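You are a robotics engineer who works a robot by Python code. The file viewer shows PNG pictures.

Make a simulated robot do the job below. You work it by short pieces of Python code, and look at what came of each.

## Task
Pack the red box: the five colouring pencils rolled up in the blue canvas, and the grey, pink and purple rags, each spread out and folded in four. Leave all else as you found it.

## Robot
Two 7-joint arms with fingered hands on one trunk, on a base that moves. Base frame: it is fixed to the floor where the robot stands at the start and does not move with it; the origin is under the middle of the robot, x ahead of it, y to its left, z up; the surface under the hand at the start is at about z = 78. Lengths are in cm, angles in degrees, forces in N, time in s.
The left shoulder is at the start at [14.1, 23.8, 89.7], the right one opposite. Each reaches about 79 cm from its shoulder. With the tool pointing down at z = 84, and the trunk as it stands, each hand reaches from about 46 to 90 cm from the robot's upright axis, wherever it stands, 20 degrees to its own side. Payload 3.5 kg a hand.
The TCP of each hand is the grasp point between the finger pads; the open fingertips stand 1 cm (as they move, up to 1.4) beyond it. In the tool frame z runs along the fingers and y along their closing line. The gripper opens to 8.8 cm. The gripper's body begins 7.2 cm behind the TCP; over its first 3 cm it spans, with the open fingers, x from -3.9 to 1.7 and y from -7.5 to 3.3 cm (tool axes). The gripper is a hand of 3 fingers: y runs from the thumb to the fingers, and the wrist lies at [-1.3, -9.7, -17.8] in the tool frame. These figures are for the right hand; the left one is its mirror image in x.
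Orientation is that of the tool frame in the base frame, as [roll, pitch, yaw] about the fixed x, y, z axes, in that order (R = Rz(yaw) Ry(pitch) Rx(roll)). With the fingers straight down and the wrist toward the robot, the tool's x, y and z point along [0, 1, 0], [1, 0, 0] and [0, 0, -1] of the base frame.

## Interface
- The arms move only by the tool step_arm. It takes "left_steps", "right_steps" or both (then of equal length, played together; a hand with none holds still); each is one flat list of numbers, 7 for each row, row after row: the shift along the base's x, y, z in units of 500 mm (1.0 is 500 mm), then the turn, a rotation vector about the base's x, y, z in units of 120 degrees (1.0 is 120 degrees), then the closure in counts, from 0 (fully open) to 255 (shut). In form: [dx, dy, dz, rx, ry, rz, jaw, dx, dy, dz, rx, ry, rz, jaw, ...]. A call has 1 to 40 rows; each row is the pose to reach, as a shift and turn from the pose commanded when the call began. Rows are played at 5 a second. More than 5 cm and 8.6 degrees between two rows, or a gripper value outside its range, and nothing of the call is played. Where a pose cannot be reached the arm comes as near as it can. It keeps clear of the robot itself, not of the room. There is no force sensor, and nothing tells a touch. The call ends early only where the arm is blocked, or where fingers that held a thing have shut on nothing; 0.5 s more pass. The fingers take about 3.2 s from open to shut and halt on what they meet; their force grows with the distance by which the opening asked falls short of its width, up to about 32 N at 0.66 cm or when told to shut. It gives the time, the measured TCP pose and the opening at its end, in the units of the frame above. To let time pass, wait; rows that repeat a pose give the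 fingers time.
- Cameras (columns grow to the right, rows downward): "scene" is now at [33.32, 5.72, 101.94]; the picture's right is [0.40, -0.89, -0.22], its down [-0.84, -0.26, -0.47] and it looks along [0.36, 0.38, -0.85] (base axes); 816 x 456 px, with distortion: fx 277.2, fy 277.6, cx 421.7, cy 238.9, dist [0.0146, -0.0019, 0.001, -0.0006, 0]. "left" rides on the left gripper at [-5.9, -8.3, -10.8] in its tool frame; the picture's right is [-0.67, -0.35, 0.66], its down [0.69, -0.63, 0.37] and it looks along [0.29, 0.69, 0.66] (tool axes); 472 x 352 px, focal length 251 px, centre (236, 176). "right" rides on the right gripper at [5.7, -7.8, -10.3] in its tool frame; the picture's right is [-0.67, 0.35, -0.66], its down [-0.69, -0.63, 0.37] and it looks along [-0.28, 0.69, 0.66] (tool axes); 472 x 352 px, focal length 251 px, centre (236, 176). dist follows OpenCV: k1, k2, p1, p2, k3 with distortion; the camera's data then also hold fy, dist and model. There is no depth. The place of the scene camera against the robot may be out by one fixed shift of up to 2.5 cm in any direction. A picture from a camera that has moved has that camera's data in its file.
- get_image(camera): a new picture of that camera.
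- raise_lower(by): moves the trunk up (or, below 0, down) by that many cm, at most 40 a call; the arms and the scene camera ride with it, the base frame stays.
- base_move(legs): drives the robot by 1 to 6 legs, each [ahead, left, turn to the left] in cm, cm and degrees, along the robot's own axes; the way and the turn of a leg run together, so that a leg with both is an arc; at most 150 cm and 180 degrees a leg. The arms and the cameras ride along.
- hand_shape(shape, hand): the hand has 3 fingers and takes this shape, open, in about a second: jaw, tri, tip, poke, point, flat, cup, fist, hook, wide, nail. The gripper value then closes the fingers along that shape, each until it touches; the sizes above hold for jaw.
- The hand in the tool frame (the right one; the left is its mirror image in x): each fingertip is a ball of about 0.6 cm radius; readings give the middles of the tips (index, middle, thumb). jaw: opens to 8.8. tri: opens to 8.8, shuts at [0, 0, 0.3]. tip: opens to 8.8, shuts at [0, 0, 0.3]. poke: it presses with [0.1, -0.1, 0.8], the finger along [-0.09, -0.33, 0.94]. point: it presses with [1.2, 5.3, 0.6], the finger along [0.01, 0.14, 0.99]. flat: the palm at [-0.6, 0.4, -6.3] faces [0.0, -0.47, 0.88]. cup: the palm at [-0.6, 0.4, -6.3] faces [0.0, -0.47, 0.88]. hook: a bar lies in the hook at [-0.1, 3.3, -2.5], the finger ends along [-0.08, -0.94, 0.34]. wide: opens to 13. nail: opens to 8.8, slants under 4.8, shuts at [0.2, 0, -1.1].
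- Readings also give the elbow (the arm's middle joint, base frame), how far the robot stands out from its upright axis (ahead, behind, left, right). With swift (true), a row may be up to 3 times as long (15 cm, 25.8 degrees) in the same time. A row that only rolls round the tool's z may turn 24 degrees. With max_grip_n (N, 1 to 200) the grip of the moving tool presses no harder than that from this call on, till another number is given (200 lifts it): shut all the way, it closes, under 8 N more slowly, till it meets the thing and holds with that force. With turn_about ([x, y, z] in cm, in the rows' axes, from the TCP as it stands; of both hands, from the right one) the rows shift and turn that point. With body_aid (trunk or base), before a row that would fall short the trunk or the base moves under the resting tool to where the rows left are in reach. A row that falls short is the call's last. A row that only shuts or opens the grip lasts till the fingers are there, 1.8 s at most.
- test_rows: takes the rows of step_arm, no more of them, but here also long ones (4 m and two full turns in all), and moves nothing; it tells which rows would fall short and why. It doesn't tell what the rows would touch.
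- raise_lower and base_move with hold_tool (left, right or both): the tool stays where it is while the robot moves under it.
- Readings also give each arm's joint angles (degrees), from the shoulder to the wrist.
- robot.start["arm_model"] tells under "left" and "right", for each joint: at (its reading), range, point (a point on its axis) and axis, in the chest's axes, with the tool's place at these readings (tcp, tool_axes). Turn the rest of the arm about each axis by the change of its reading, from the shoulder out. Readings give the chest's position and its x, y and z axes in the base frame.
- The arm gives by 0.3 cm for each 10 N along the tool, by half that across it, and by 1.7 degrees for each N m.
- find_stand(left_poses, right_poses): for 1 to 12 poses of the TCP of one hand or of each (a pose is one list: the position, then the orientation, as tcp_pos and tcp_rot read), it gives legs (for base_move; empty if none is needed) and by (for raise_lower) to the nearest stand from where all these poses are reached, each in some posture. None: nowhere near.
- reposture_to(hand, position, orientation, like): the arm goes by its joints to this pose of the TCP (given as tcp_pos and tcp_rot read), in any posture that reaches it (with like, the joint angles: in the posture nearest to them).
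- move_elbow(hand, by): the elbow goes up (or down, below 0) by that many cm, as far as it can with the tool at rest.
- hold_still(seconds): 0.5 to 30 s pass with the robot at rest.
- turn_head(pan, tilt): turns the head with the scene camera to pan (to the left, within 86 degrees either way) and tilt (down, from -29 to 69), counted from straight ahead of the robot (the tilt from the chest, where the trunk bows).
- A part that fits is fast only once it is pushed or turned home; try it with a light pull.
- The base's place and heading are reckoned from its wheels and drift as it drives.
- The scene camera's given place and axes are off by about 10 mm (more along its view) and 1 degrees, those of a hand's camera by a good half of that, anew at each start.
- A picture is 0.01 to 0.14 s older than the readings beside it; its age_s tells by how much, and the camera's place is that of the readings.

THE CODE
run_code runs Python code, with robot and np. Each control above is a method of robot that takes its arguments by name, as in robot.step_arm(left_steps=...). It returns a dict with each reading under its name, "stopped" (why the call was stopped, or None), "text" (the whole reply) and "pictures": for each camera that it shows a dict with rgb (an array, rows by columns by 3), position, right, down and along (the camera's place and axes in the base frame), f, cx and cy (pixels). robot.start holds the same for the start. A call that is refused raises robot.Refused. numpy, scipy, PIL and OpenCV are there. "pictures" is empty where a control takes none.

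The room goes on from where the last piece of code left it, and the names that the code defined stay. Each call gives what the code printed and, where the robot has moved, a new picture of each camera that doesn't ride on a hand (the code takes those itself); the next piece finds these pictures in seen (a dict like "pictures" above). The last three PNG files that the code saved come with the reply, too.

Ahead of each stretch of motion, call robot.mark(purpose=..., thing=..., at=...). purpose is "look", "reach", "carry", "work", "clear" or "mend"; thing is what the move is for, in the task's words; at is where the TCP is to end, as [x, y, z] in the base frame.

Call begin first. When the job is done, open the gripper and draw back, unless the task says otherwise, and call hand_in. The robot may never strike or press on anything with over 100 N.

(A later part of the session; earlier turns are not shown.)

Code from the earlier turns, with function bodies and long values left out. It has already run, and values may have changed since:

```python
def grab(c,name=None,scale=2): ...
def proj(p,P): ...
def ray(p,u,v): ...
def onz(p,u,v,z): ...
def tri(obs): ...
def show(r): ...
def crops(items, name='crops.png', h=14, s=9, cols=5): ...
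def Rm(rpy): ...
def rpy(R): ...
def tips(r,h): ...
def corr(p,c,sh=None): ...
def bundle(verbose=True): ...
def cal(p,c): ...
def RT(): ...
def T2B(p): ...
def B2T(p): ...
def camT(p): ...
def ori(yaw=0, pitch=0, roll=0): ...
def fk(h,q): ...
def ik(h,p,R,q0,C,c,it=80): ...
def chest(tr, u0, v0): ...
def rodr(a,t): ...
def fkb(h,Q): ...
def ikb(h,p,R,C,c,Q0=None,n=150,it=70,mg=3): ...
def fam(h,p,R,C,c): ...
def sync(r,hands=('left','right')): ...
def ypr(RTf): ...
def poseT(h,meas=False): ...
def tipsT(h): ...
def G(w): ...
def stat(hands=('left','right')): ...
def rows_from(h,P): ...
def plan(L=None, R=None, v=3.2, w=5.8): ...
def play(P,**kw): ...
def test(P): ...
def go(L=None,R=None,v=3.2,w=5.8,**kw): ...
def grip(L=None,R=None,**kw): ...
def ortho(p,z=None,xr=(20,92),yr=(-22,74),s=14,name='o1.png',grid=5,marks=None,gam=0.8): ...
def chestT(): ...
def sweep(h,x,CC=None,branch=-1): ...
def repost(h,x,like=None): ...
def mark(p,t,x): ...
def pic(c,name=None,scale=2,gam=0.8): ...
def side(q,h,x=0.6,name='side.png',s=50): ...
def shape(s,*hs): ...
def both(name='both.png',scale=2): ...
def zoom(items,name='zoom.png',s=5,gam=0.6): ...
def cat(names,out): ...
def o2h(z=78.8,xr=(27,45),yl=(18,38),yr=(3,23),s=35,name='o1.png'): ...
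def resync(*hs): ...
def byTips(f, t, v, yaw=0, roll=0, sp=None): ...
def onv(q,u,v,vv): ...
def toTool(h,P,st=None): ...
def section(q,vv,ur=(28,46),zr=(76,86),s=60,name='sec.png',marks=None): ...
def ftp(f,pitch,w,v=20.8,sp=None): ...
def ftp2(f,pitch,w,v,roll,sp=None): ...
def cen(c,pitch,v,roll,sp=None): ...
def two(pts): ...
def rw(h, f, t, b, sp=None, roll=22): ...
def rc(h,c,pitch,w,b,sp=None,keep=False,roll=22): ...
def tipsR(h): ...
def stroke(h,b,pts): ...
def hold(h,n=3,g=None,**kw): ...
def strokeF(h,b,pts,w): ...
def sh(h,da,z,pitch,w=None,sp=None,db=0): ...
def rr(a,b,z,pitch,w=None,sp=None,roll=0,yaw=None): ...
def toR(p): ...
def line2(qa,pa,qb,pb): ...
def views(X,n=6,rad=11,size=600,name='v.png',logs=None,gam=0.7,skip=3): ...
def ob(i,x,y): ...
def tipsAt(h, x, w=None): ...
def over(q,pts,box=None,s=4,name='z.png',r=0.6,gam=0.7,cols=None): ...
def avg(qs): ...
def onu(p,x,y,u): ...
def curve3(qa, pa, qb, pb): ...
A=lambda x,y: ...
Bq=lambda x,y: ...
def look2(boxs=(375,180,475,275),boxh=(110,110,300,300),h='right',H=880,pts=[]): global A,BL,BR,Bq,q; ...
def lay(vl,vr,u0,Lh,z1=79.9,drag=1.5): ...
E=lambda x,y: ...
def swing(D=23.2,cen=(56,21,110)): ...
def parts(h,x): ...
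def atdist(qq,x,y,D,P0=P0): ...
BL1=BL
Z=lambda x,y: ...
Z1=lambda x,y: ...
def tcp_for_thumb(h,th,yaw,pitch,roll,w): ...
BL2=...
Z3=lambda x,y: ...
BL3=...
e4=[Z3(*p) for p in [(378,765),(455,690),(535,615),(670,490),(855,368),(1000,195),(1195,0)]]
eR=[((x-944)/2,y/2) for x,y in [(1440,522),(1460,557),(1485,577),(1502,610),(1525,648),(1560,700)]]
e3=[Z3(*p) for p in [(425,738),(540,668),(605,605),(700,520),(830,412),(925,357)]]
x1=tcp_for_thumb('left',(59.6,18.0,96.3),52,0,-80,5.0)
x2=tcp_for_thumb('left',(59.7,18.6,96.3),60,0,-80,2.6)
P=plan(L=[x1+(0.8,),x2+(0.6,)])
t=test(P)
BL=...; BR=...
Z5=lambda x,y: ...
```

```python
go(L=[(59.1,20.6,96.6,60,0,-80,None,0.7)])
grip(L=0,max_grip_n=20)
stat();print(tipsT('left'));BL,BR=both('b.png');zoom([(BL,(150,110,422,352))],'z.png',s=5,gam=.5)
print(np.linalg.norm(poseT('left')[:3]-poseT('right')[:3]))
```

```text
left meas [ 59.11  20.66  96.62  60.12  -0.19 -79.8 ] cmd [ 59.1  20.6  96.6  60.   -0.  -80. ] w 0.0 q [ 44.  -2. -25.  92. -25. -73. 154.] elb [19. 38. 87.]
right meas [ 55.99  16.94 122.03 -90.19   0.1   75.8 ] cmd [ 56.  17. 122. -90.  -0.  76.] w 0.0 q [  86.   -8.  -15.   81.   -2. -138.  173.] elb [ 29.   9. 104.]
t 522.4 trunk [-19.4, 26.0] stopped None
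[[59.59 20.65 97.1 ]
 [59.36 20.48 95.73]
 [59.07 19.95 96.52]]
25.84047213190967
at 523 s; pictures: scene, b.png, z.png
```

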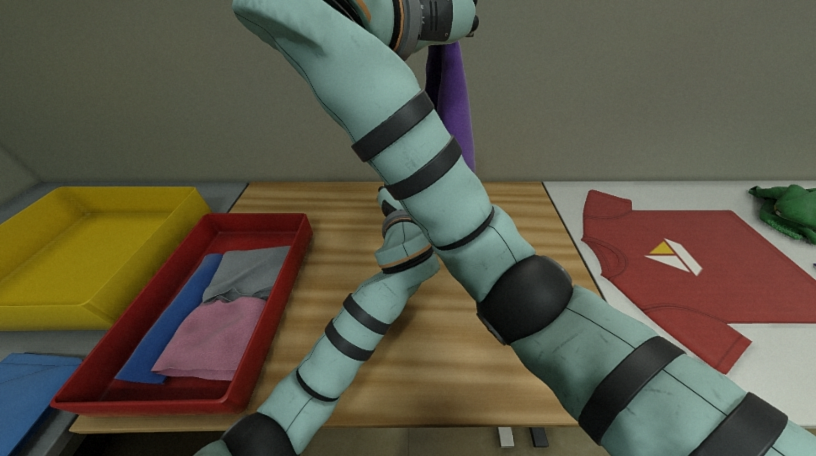

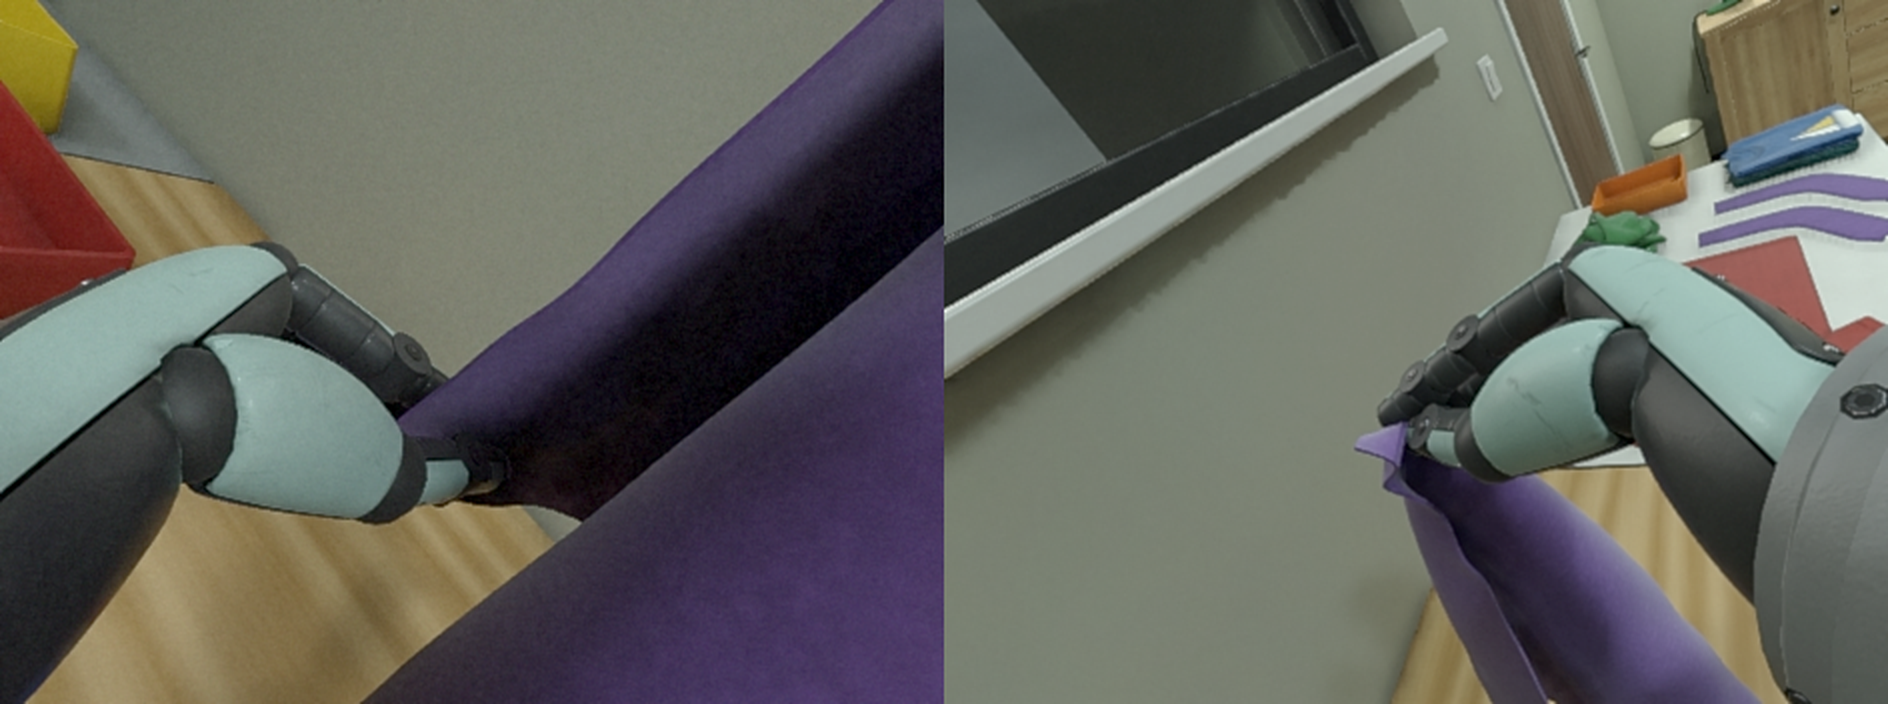

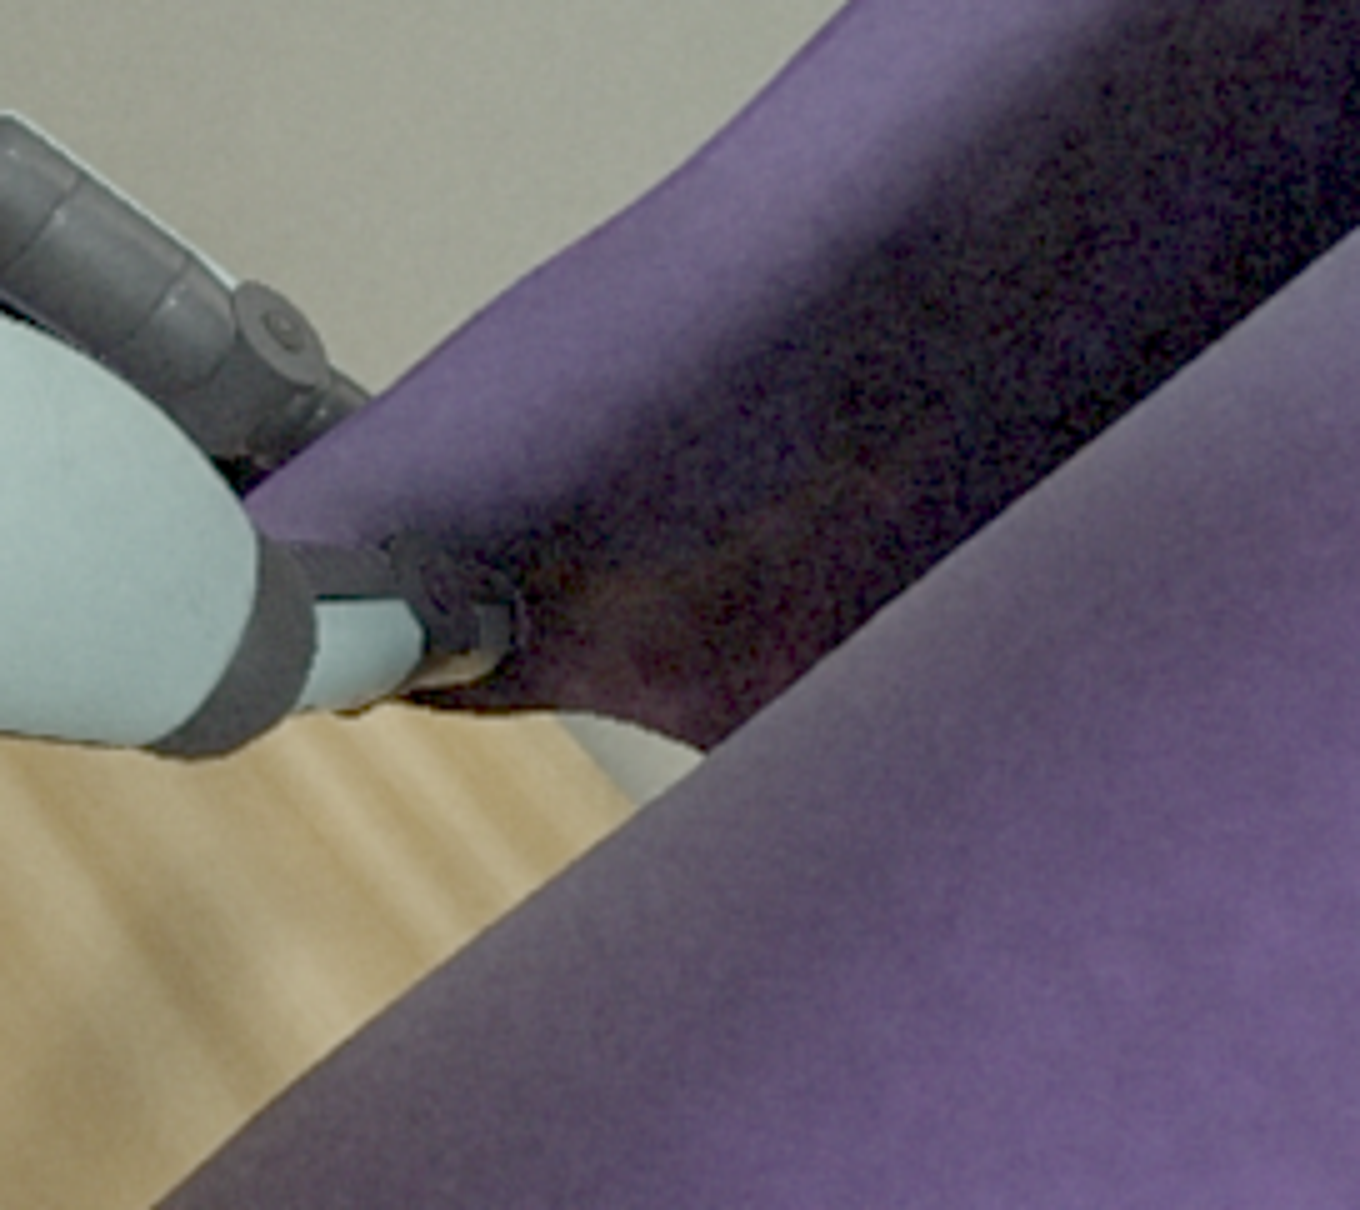

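```python
Lw,Rw=swing(D=24.6,cen=(57,21,110.5))
Rw=[tuple(list(x[:5])+[x[5]+8*(i+1)/5,None]) for i,x in enumerate(Rw)]
P=plan(Lw,Rw);t=test(P);print(len(P['left']),t[:400])
if t.startswith('every'):
    mark('work','purple rag',Rw[-1]);play(P);stat();q=pic('scene','s.png');BL,BR=both('b.png')
```

```text
17 every row is in reach
left fingertips at the last pose, as now bent (base frame): [[49.0, 44.0, 110.5], [48.9, 45.2, 109.9], [48.3, 44.4, 110.0]]
right fingertips at the last pose, as now bent (base frame): [[53.8, 21.1, 110.7], [54.9, 20.1, 110.2], [54.2, 20.0, 110.4]]
left meas [ 57.04  33.36 110.45  -3.75  30.13 -19.99] cmd [ 57.   33.3 110.5  -4.   30.  -20. ] w 0.0 q [ 64.  48. -21. 108.  63. -80.  73.] elb [ 26.  60. 103.]
right meas [ 56.97   8.7  110.56   3.49  30.09  30.44] cmd [ 57.    8.7 110.5   4.   30.   30. ] w 0.0 q [ 60.  36. -11. 107.  63. -80.  66.] elb [ 27. -17.  98.]
t 527.8 trunk [-19.4, 26.0] stopped None
at 529 s; pictures: scene, s.png, b.png
```

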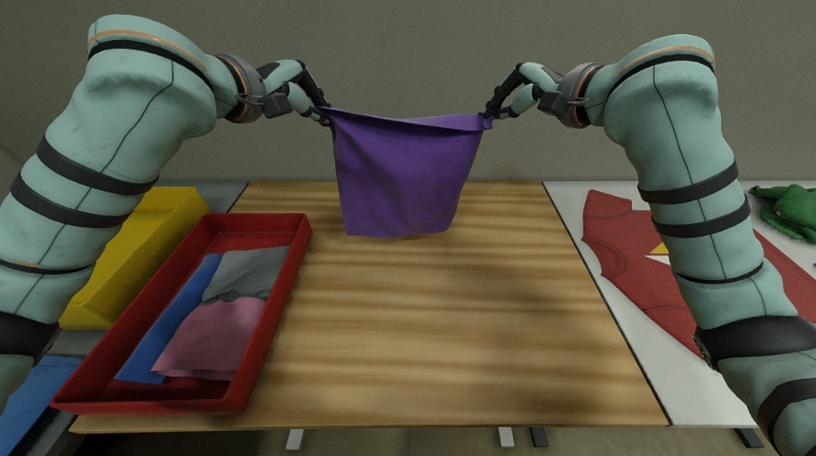

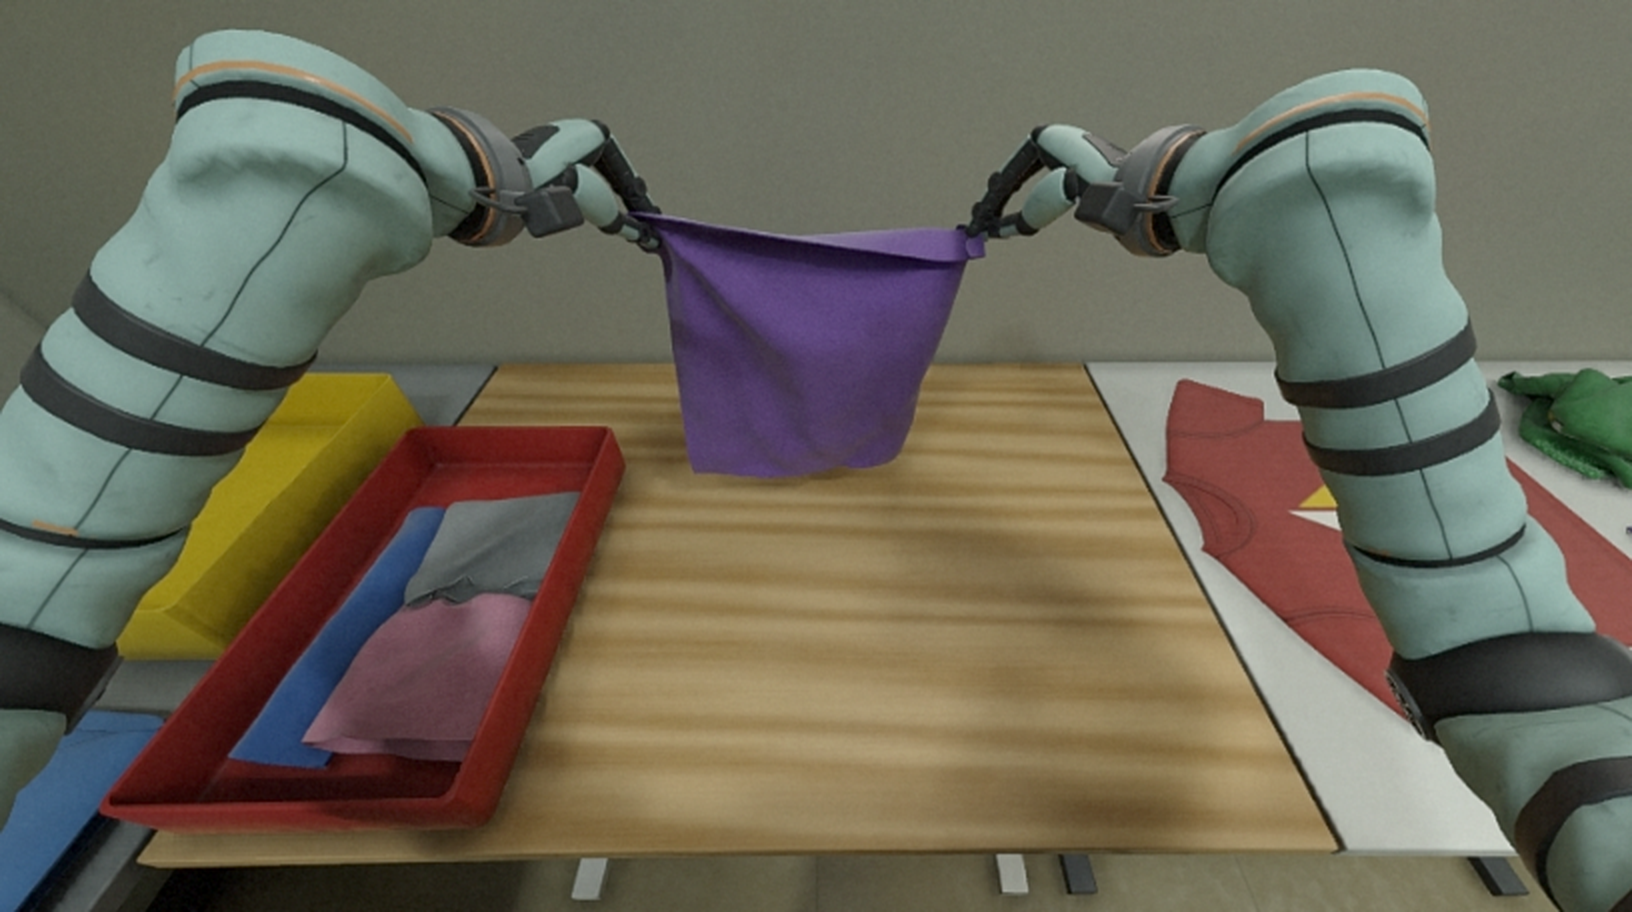

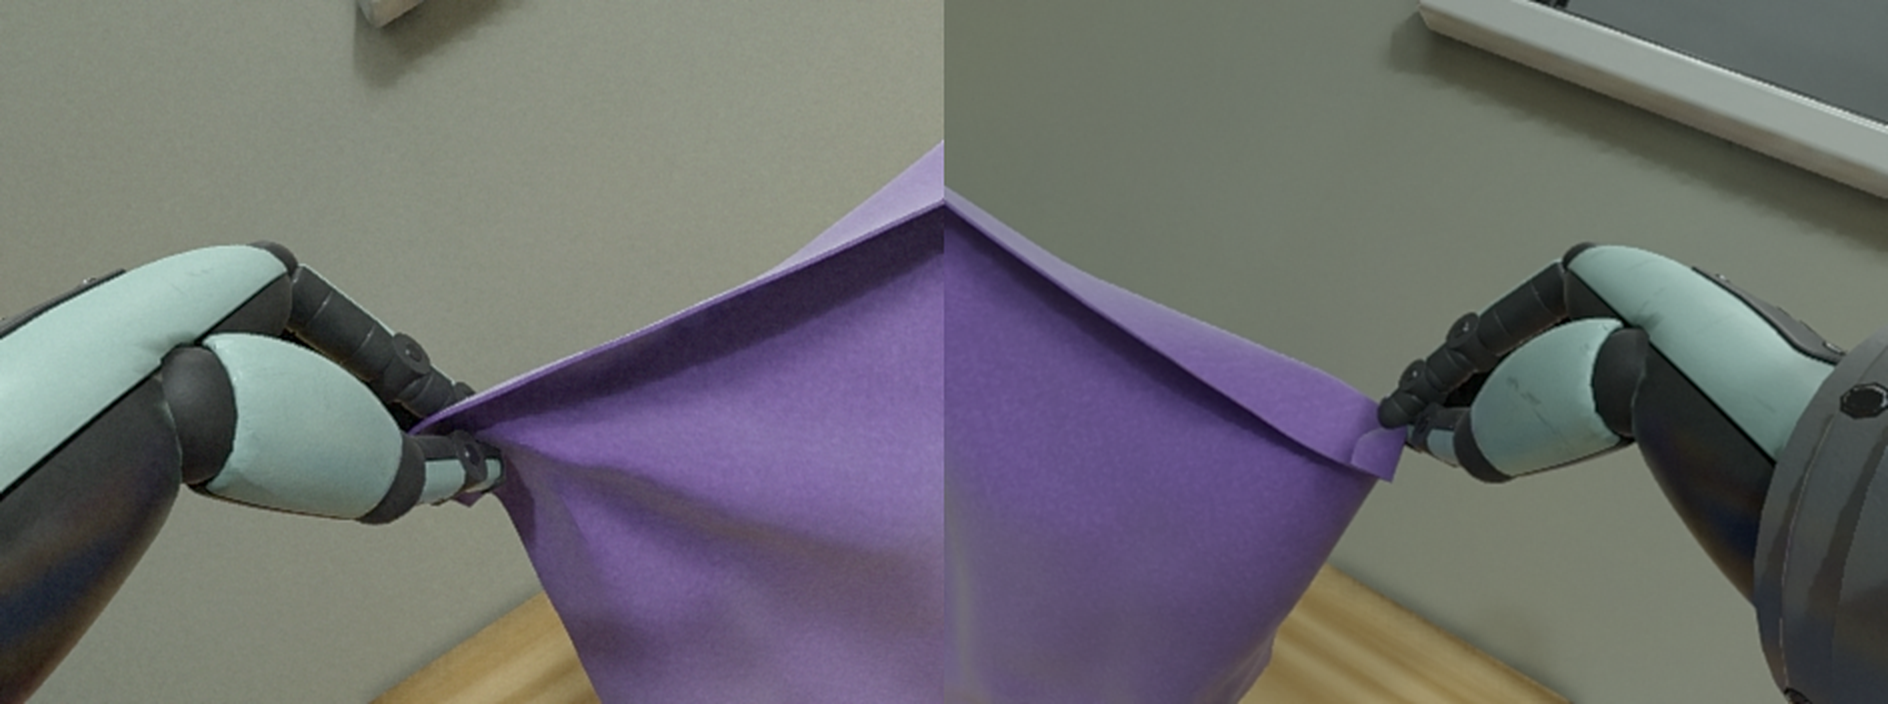

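```python
P=plan([(64,33.5,108.5,-4,30,-20,None,2.0)],[(64,8.5,108.5,-42,12,52,None,2.0)]);t=test(P);print(len(P['left']),t[:300])
if t.startswith('every'):
    play(P);stat();q=pic('scene','s.png');BL,BR=both('b.png')
```

```text
8 every row is in reach
left fingertips at the last pose, as now bent (base frame): [[55.8, 45.7, 108.5], [55.7, 46.9, 107.9], [55.3, 46.2, 108.0]]
right fingertips at the last pose, as now bent (base frame): [[61.1, 22.1, 108.9], [61.4, 21.1, 107.8], [60.9, 21.3, 108.3]]
left meas [ 64.03  33.48 108.48  -3.83  30.02 -20.09] cmd [ 64.   33.5 108.5  -4.   30.  -20. ] w 0.0 q [ 69.  42. -24.  90.  59. -68.  60.] elb [ 28.  57. 103.]
right meas [ 63.96   8.49 108.58 -42.    12.2   52.13] cmd [ 64.    8.5 108.5 -42.   12.   52. ] w 0.0 q [ 64.  20. -12.  95.  30. -94. 112.] elb [29. -8. 97.]
t 530.8 trunk [-19.4, 26.0] stopped None
at 532 s; pictures: scene, s.png, b.png
```

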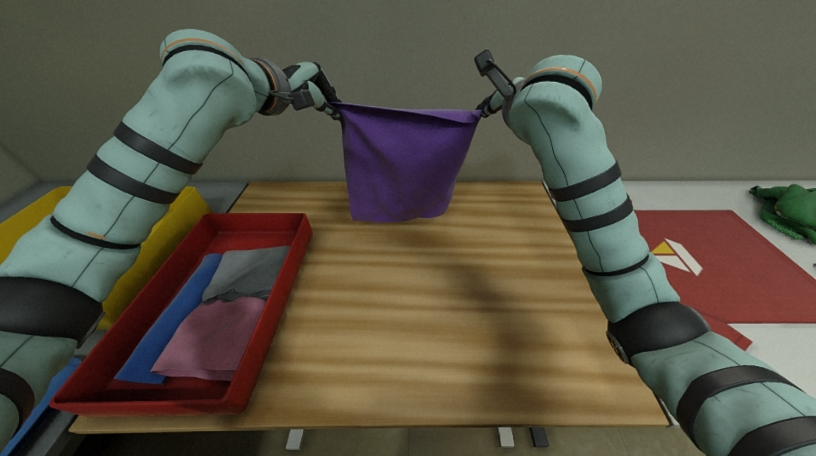

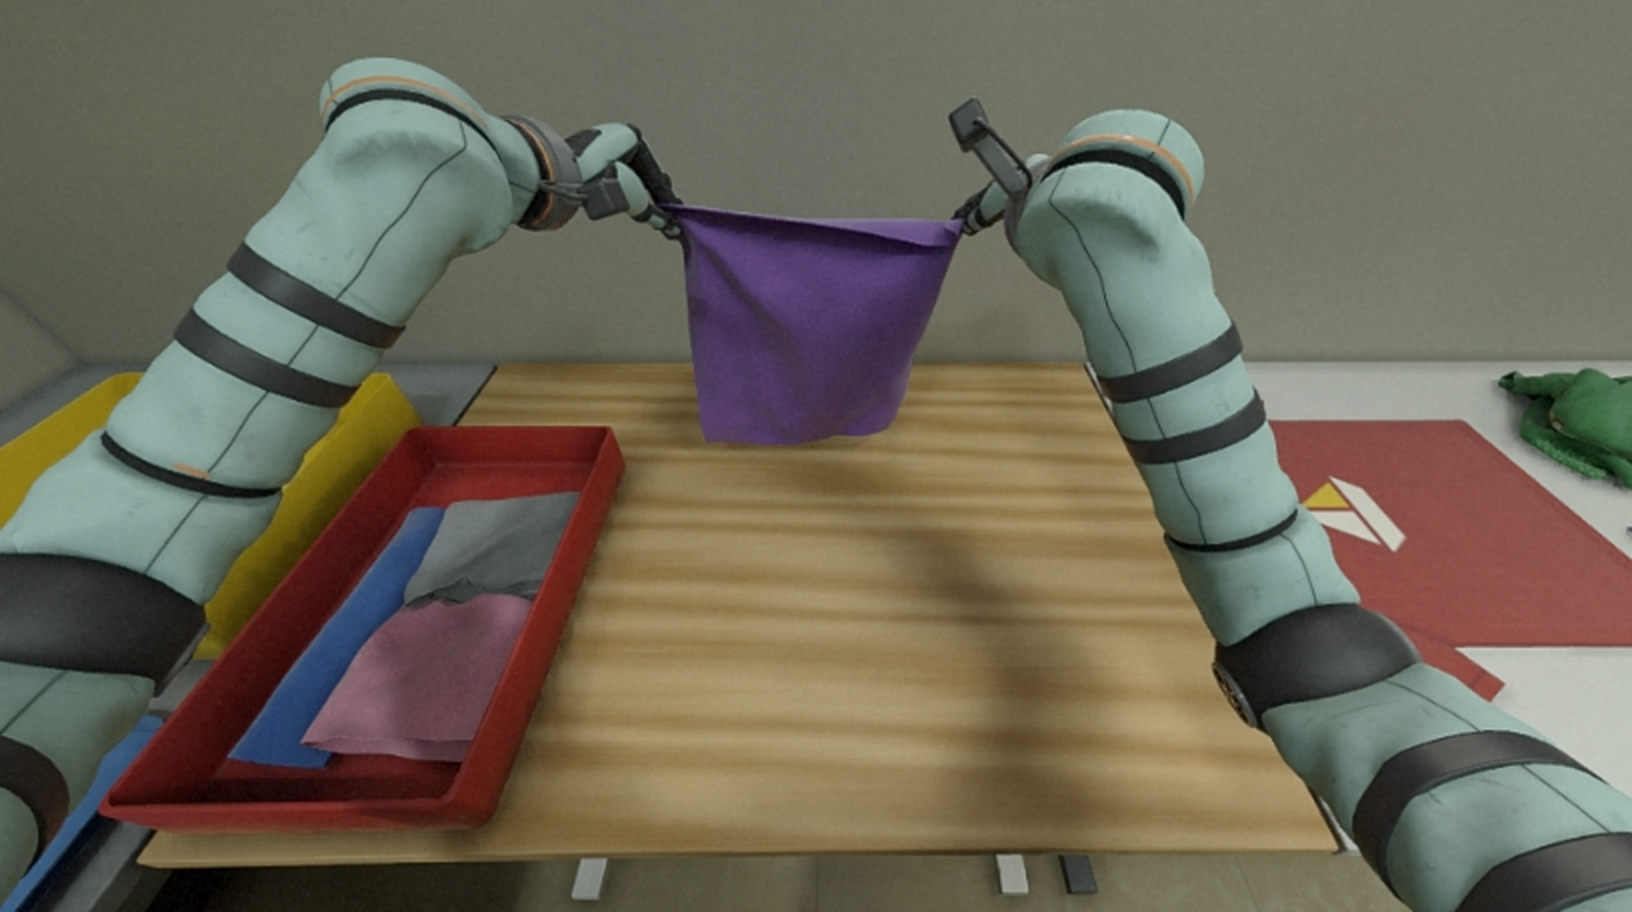

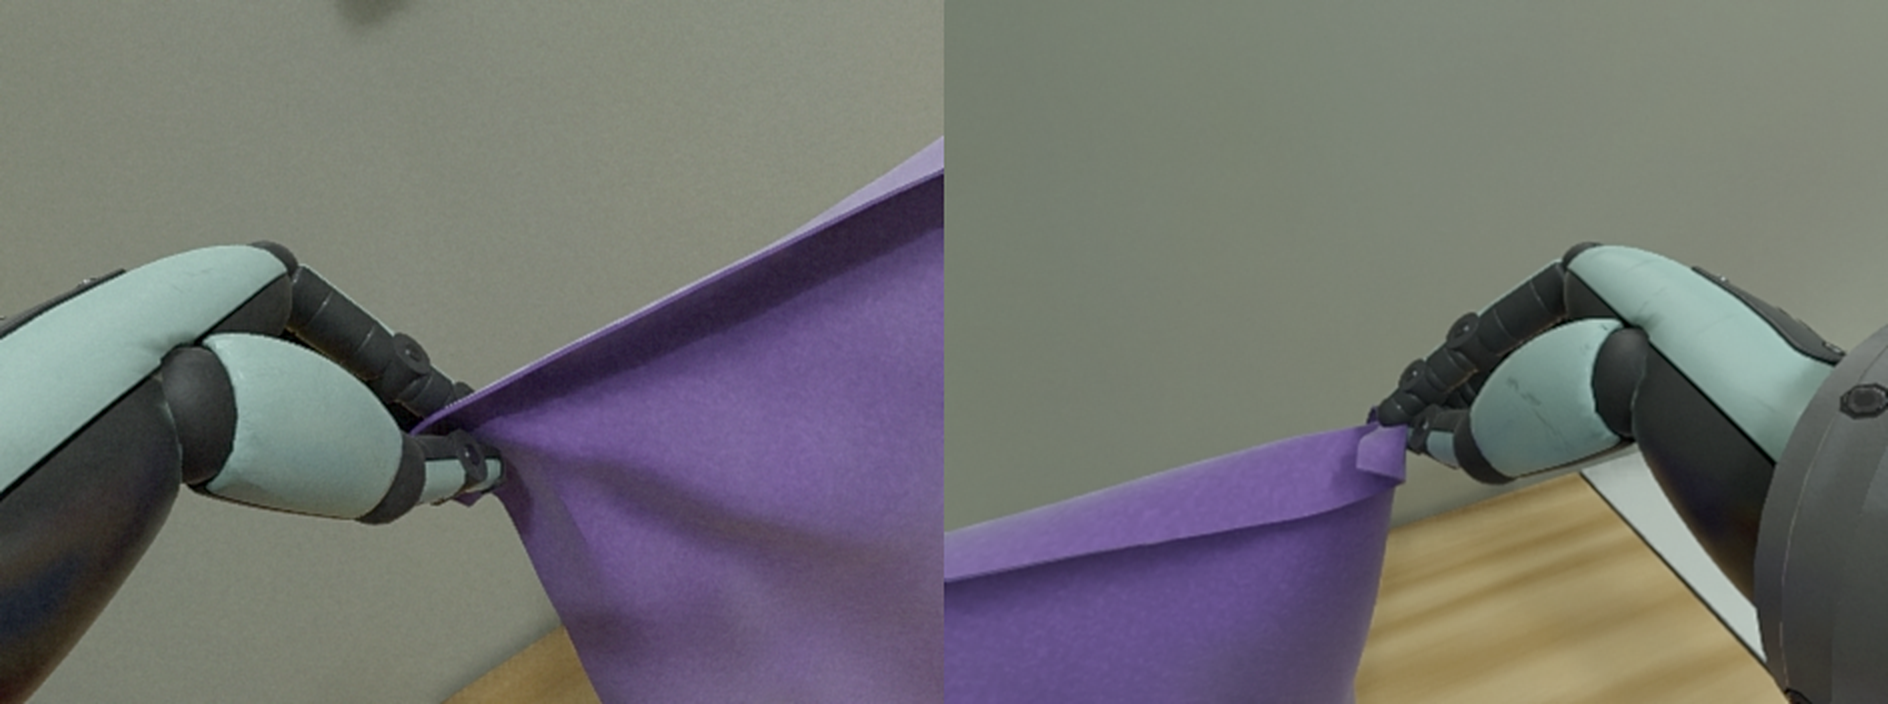

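```python
print([np.round(onu(q,*p,64),1) for p in [(353,221),(390,222),(445,215)]])
Lw=[(66,29,106,-4,30,-20,None,2.0),(66,29.2,103.2,-4,30,-20,None,1.4),(64,33.5,101.3,-4,30,-20,None,1.4),(57,33.6,95.5,-4,30,-20,None,2.2)]
Rw=[(66,4,106,-42,12,52,None,2.0),(66,4.2,103.2,-42,12,52,None,1.4),(64,8.5,101.3,-40,10,50,None,1.4),(57,8.6,95.5,-32,7,42,None,2.2)]
P=plan(Lw,Rw);t=test(P);print(len(P['left']),t[:300])
if t.startswith('every'):
    mark('work','purple rag',(39,8.6,80));play(P);stat();q=pic('scene');BL,BR=both('b.png');zoom([(q,(320,140,520,280))],'z.png',s=7)
```

```text
[array([64. , 35.4, 82.8]), array([64. , 26.5, 82.4]), array([64. , 13.3, 84.6])]
13 every row is in reach
left fingertips at the last pose, as now bent (base frame): [[48.9, 44.3, 95.5], [48.9, 45.5, 94.9], [48.5, 44.8, 95.0]]
right fingertips at the last pose, as now bent (base frame): [[54.2, 20.8, 95.8], [54.5, 19.7, 94.7], [53.9, 20.0, 95.3]]
left meas [ 57.04  33.6   95.5   -3.69  30.11 -20.11] cmd [ 57.   33.6  95.5  -4.   30.  -20. ] w 0.0 q [ 45.  42. -23. 108.  42. -61.  65.] elb [21. 60. 94.]
right meas [ 56.93   8.58  95.52 -32.24   7.09  41.99] cmd [ 57.    8.6  95.5 -32.    7.   42. ] w 0.0 q [ 46.  21. -16. 108.  36. -95. 107.] elb [ 22. -11.  90.]
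t 534.9 trunk [-19.4, 26.0] stopped None
at 535 s; pictures: scene, b.png, z.png
```

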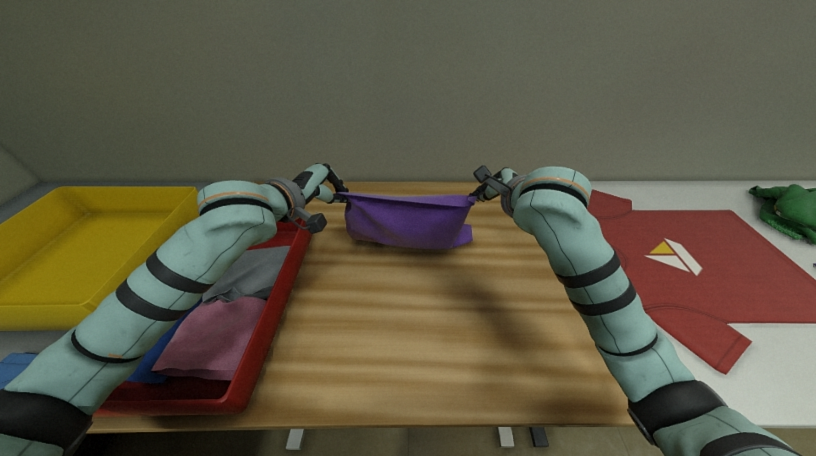

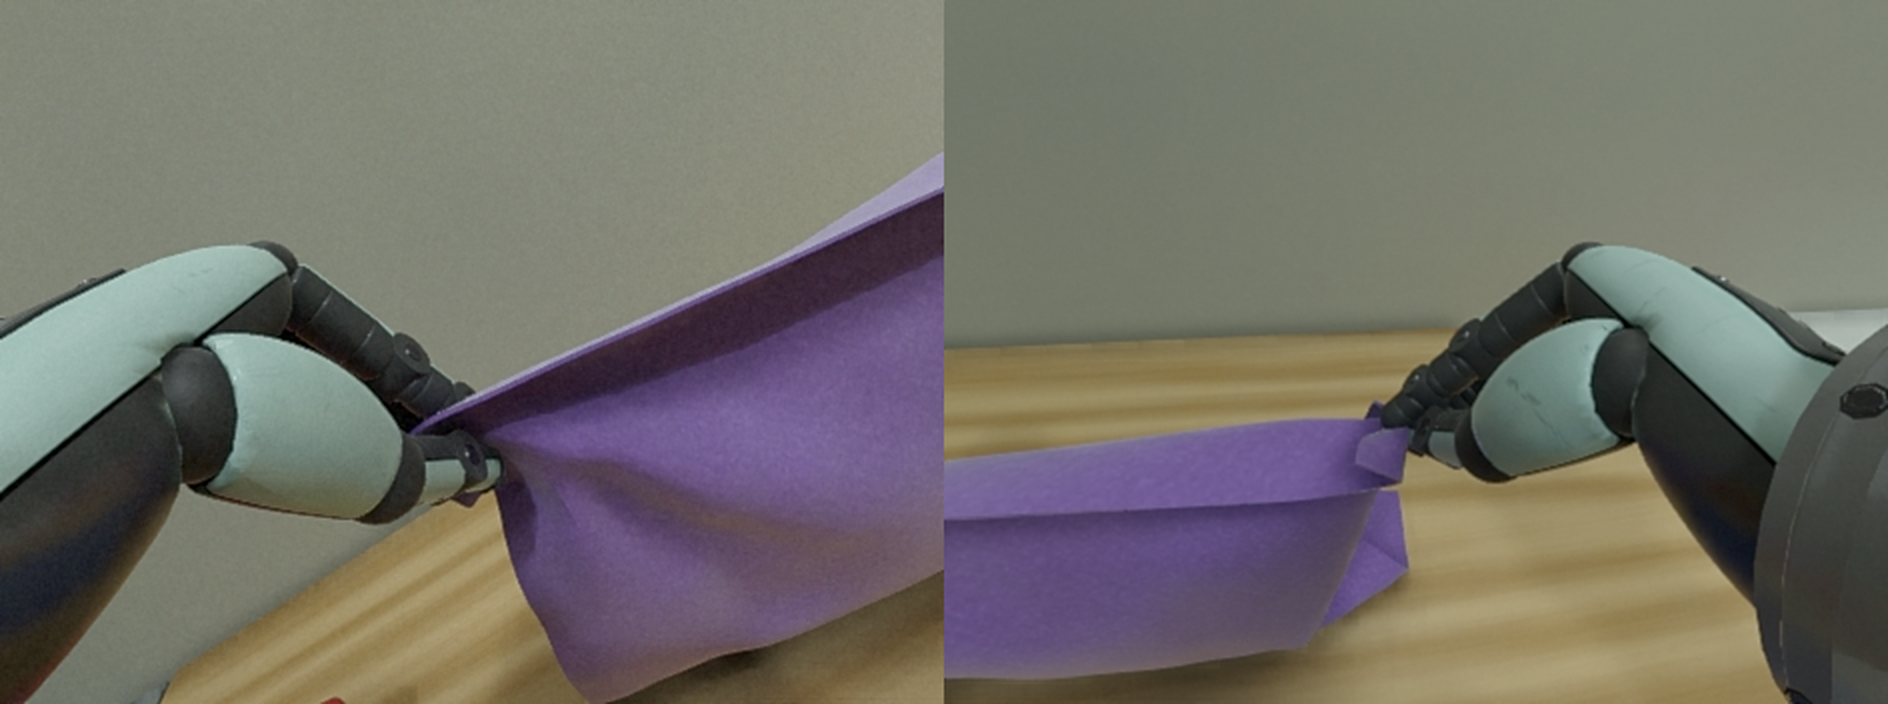

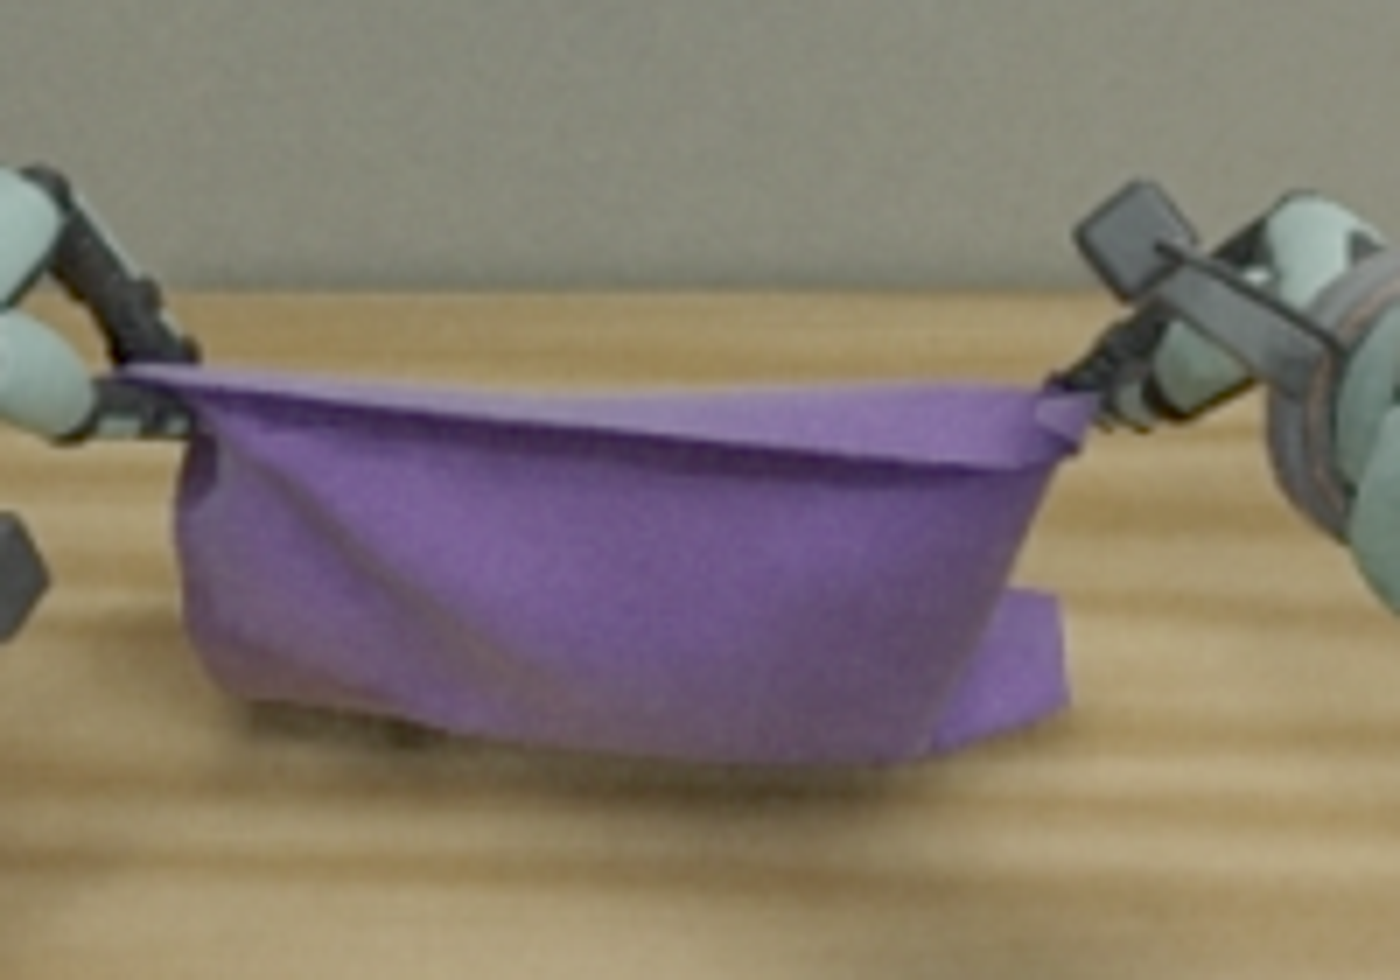

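```python
stat()
q=pic('scene','s.png')
BL,BR=both('b.png')
```

```text
left meas [ 57.04  33.6   95.5   -3.69  30.11 -20.11] cmd [ 57.   33.6  95.5  -4.   30.  -20. ] w 0.0 q [ 45.  42. -23. 108.  42. -61.  65.] elb [21. 60. 94.]
right meas [ 56.93   8.58  95.52 -32.24   7.09  41.99] cmd [ 57.    8.6  95.5 -32.    7.   42. ] w 0.0 q [ 46.  21. -16. 108.  36. -95. 107.] elb [ 22. -11.  90.]
t 534.9 trunk [-19.4, 26.0] stopped None
at 535 s; pictures: s.png, b.png
```

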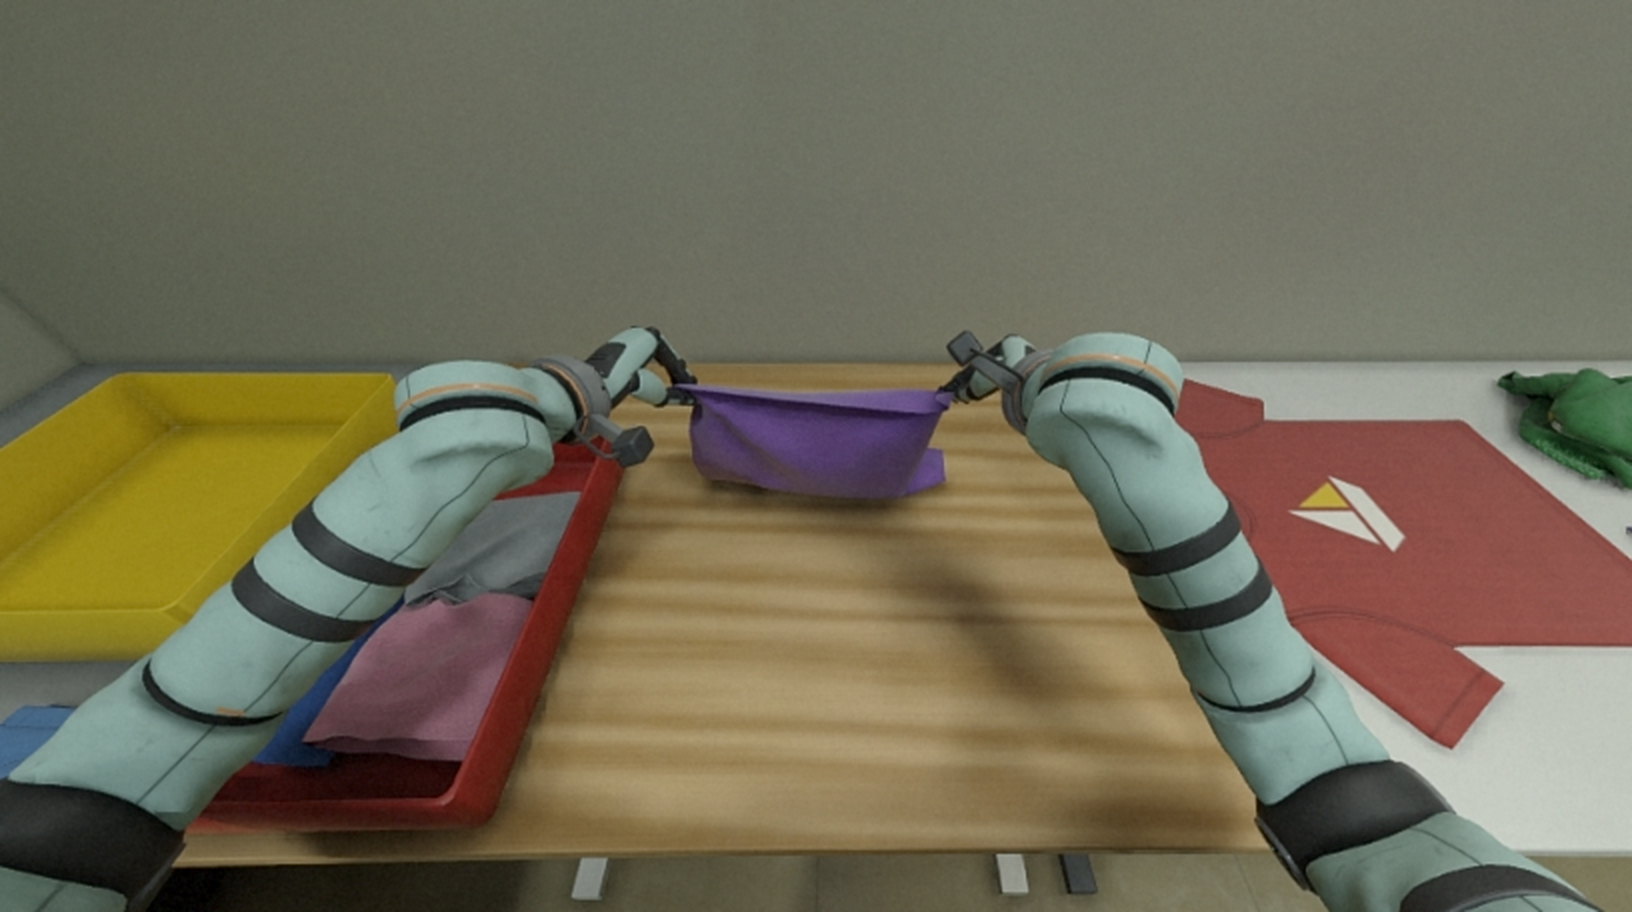

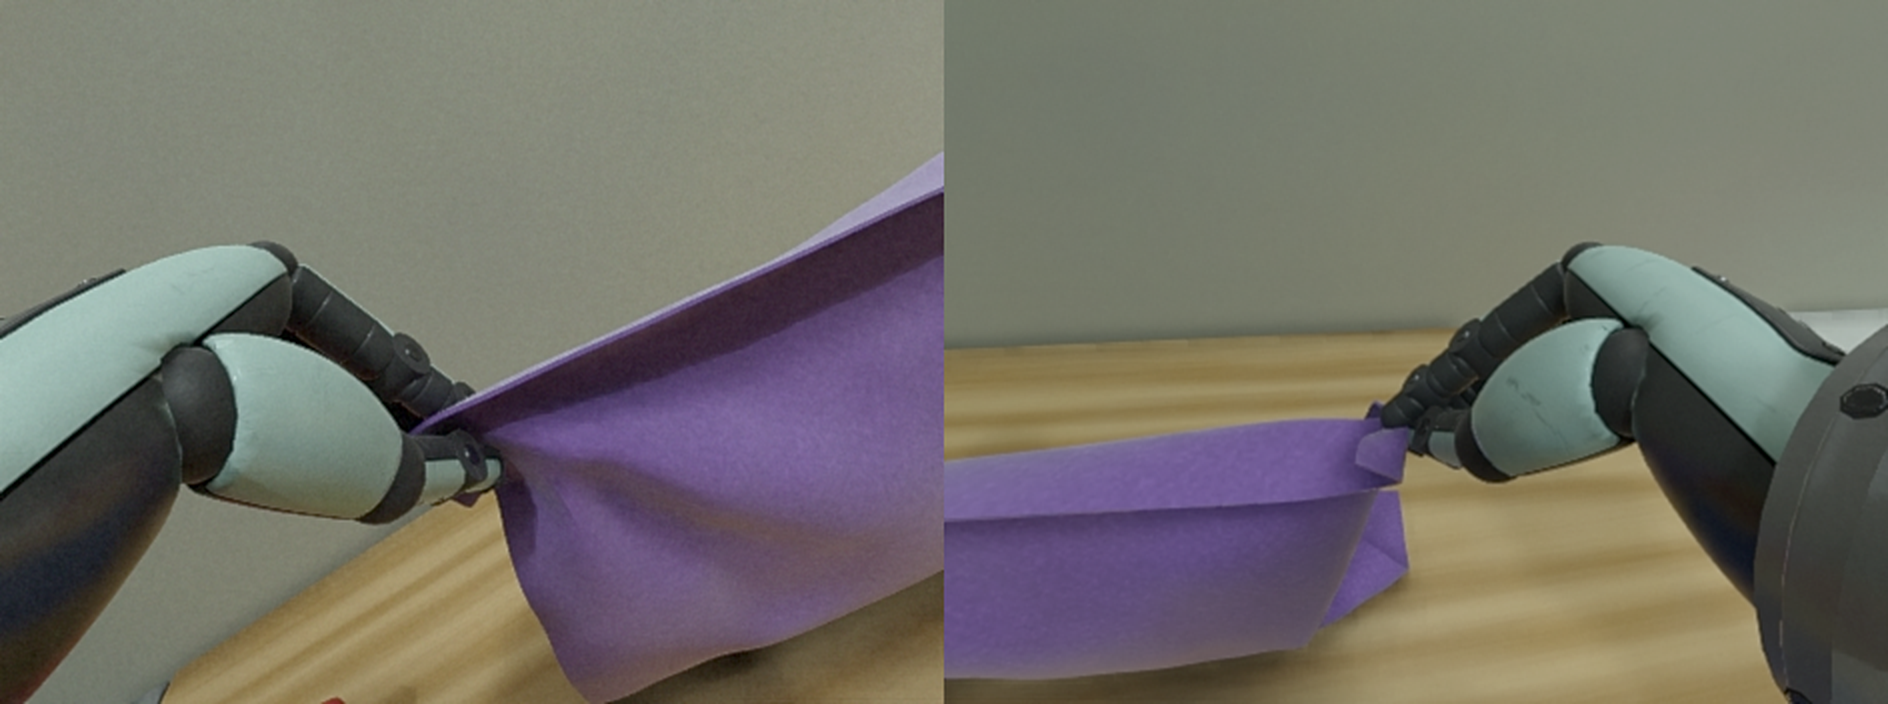

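```python
L=[(49,33.6,89.0,-4,30,-20,None,2.4),(42.5,33.6,84.5,-4,30,-20,None,2.2),(39.5,33.6,83.0,-4,30,-20,None,1.8)]
R=[(49,8.6,89.0,-24,5,36,None,2.4),(42.5,8.6,84.5,-15,2,29,None,2.2),(39.5,8.6,83.0,-10,0,25,None,1.8)]
P=plan(L,R);t=test(P);print(t)
if t.startswith('every'):
    mark('work','purple rag',L[-1]);play(P)
stat()
q=pic('scene','s.png');BL,BR=both('b.png')
ortho(q,z=78.4,xr=(30,75),yr=(-2,46),s=22,name='o1.png')
```

```text
every row is in reach
left fingertips at the last pose, as now bent (base frame): [[31.8, 40.6, 83.0], [31.8, 41.8, 82.4], [31.3, 41.1, 82.5]]
right fingertips at the last pose, as now bent (base frame): [[36.9, 17.1, 83.0], [37.5, 16.0, 82.3], [36.9, 16.2, 82.9]]
left meas [ 39.49  33.58  82.99  -3.69  30.11 -20.11] cmd [ 39.5  33.6  83.   -4.   30.  -20. ] w 0.0 q [  8.  38. -26. 132.  13. -52.  68.] elb [ 3. 61. 86.]
right meas [ 39.42   8.58  83.02 -10.1   -0.    25.  ] cmd [ 39.5   8.6  83.  -10.   -0.   25. ] w 0.0 q [  24.   30.  -25.  130.   48. -101.   97.] elb [ 11. -17.  86.]
t 538.0 trunk [-19.4, 26.0] stopped None
at 538 s; pictures: scene, s.png, b.png, o1.png
```

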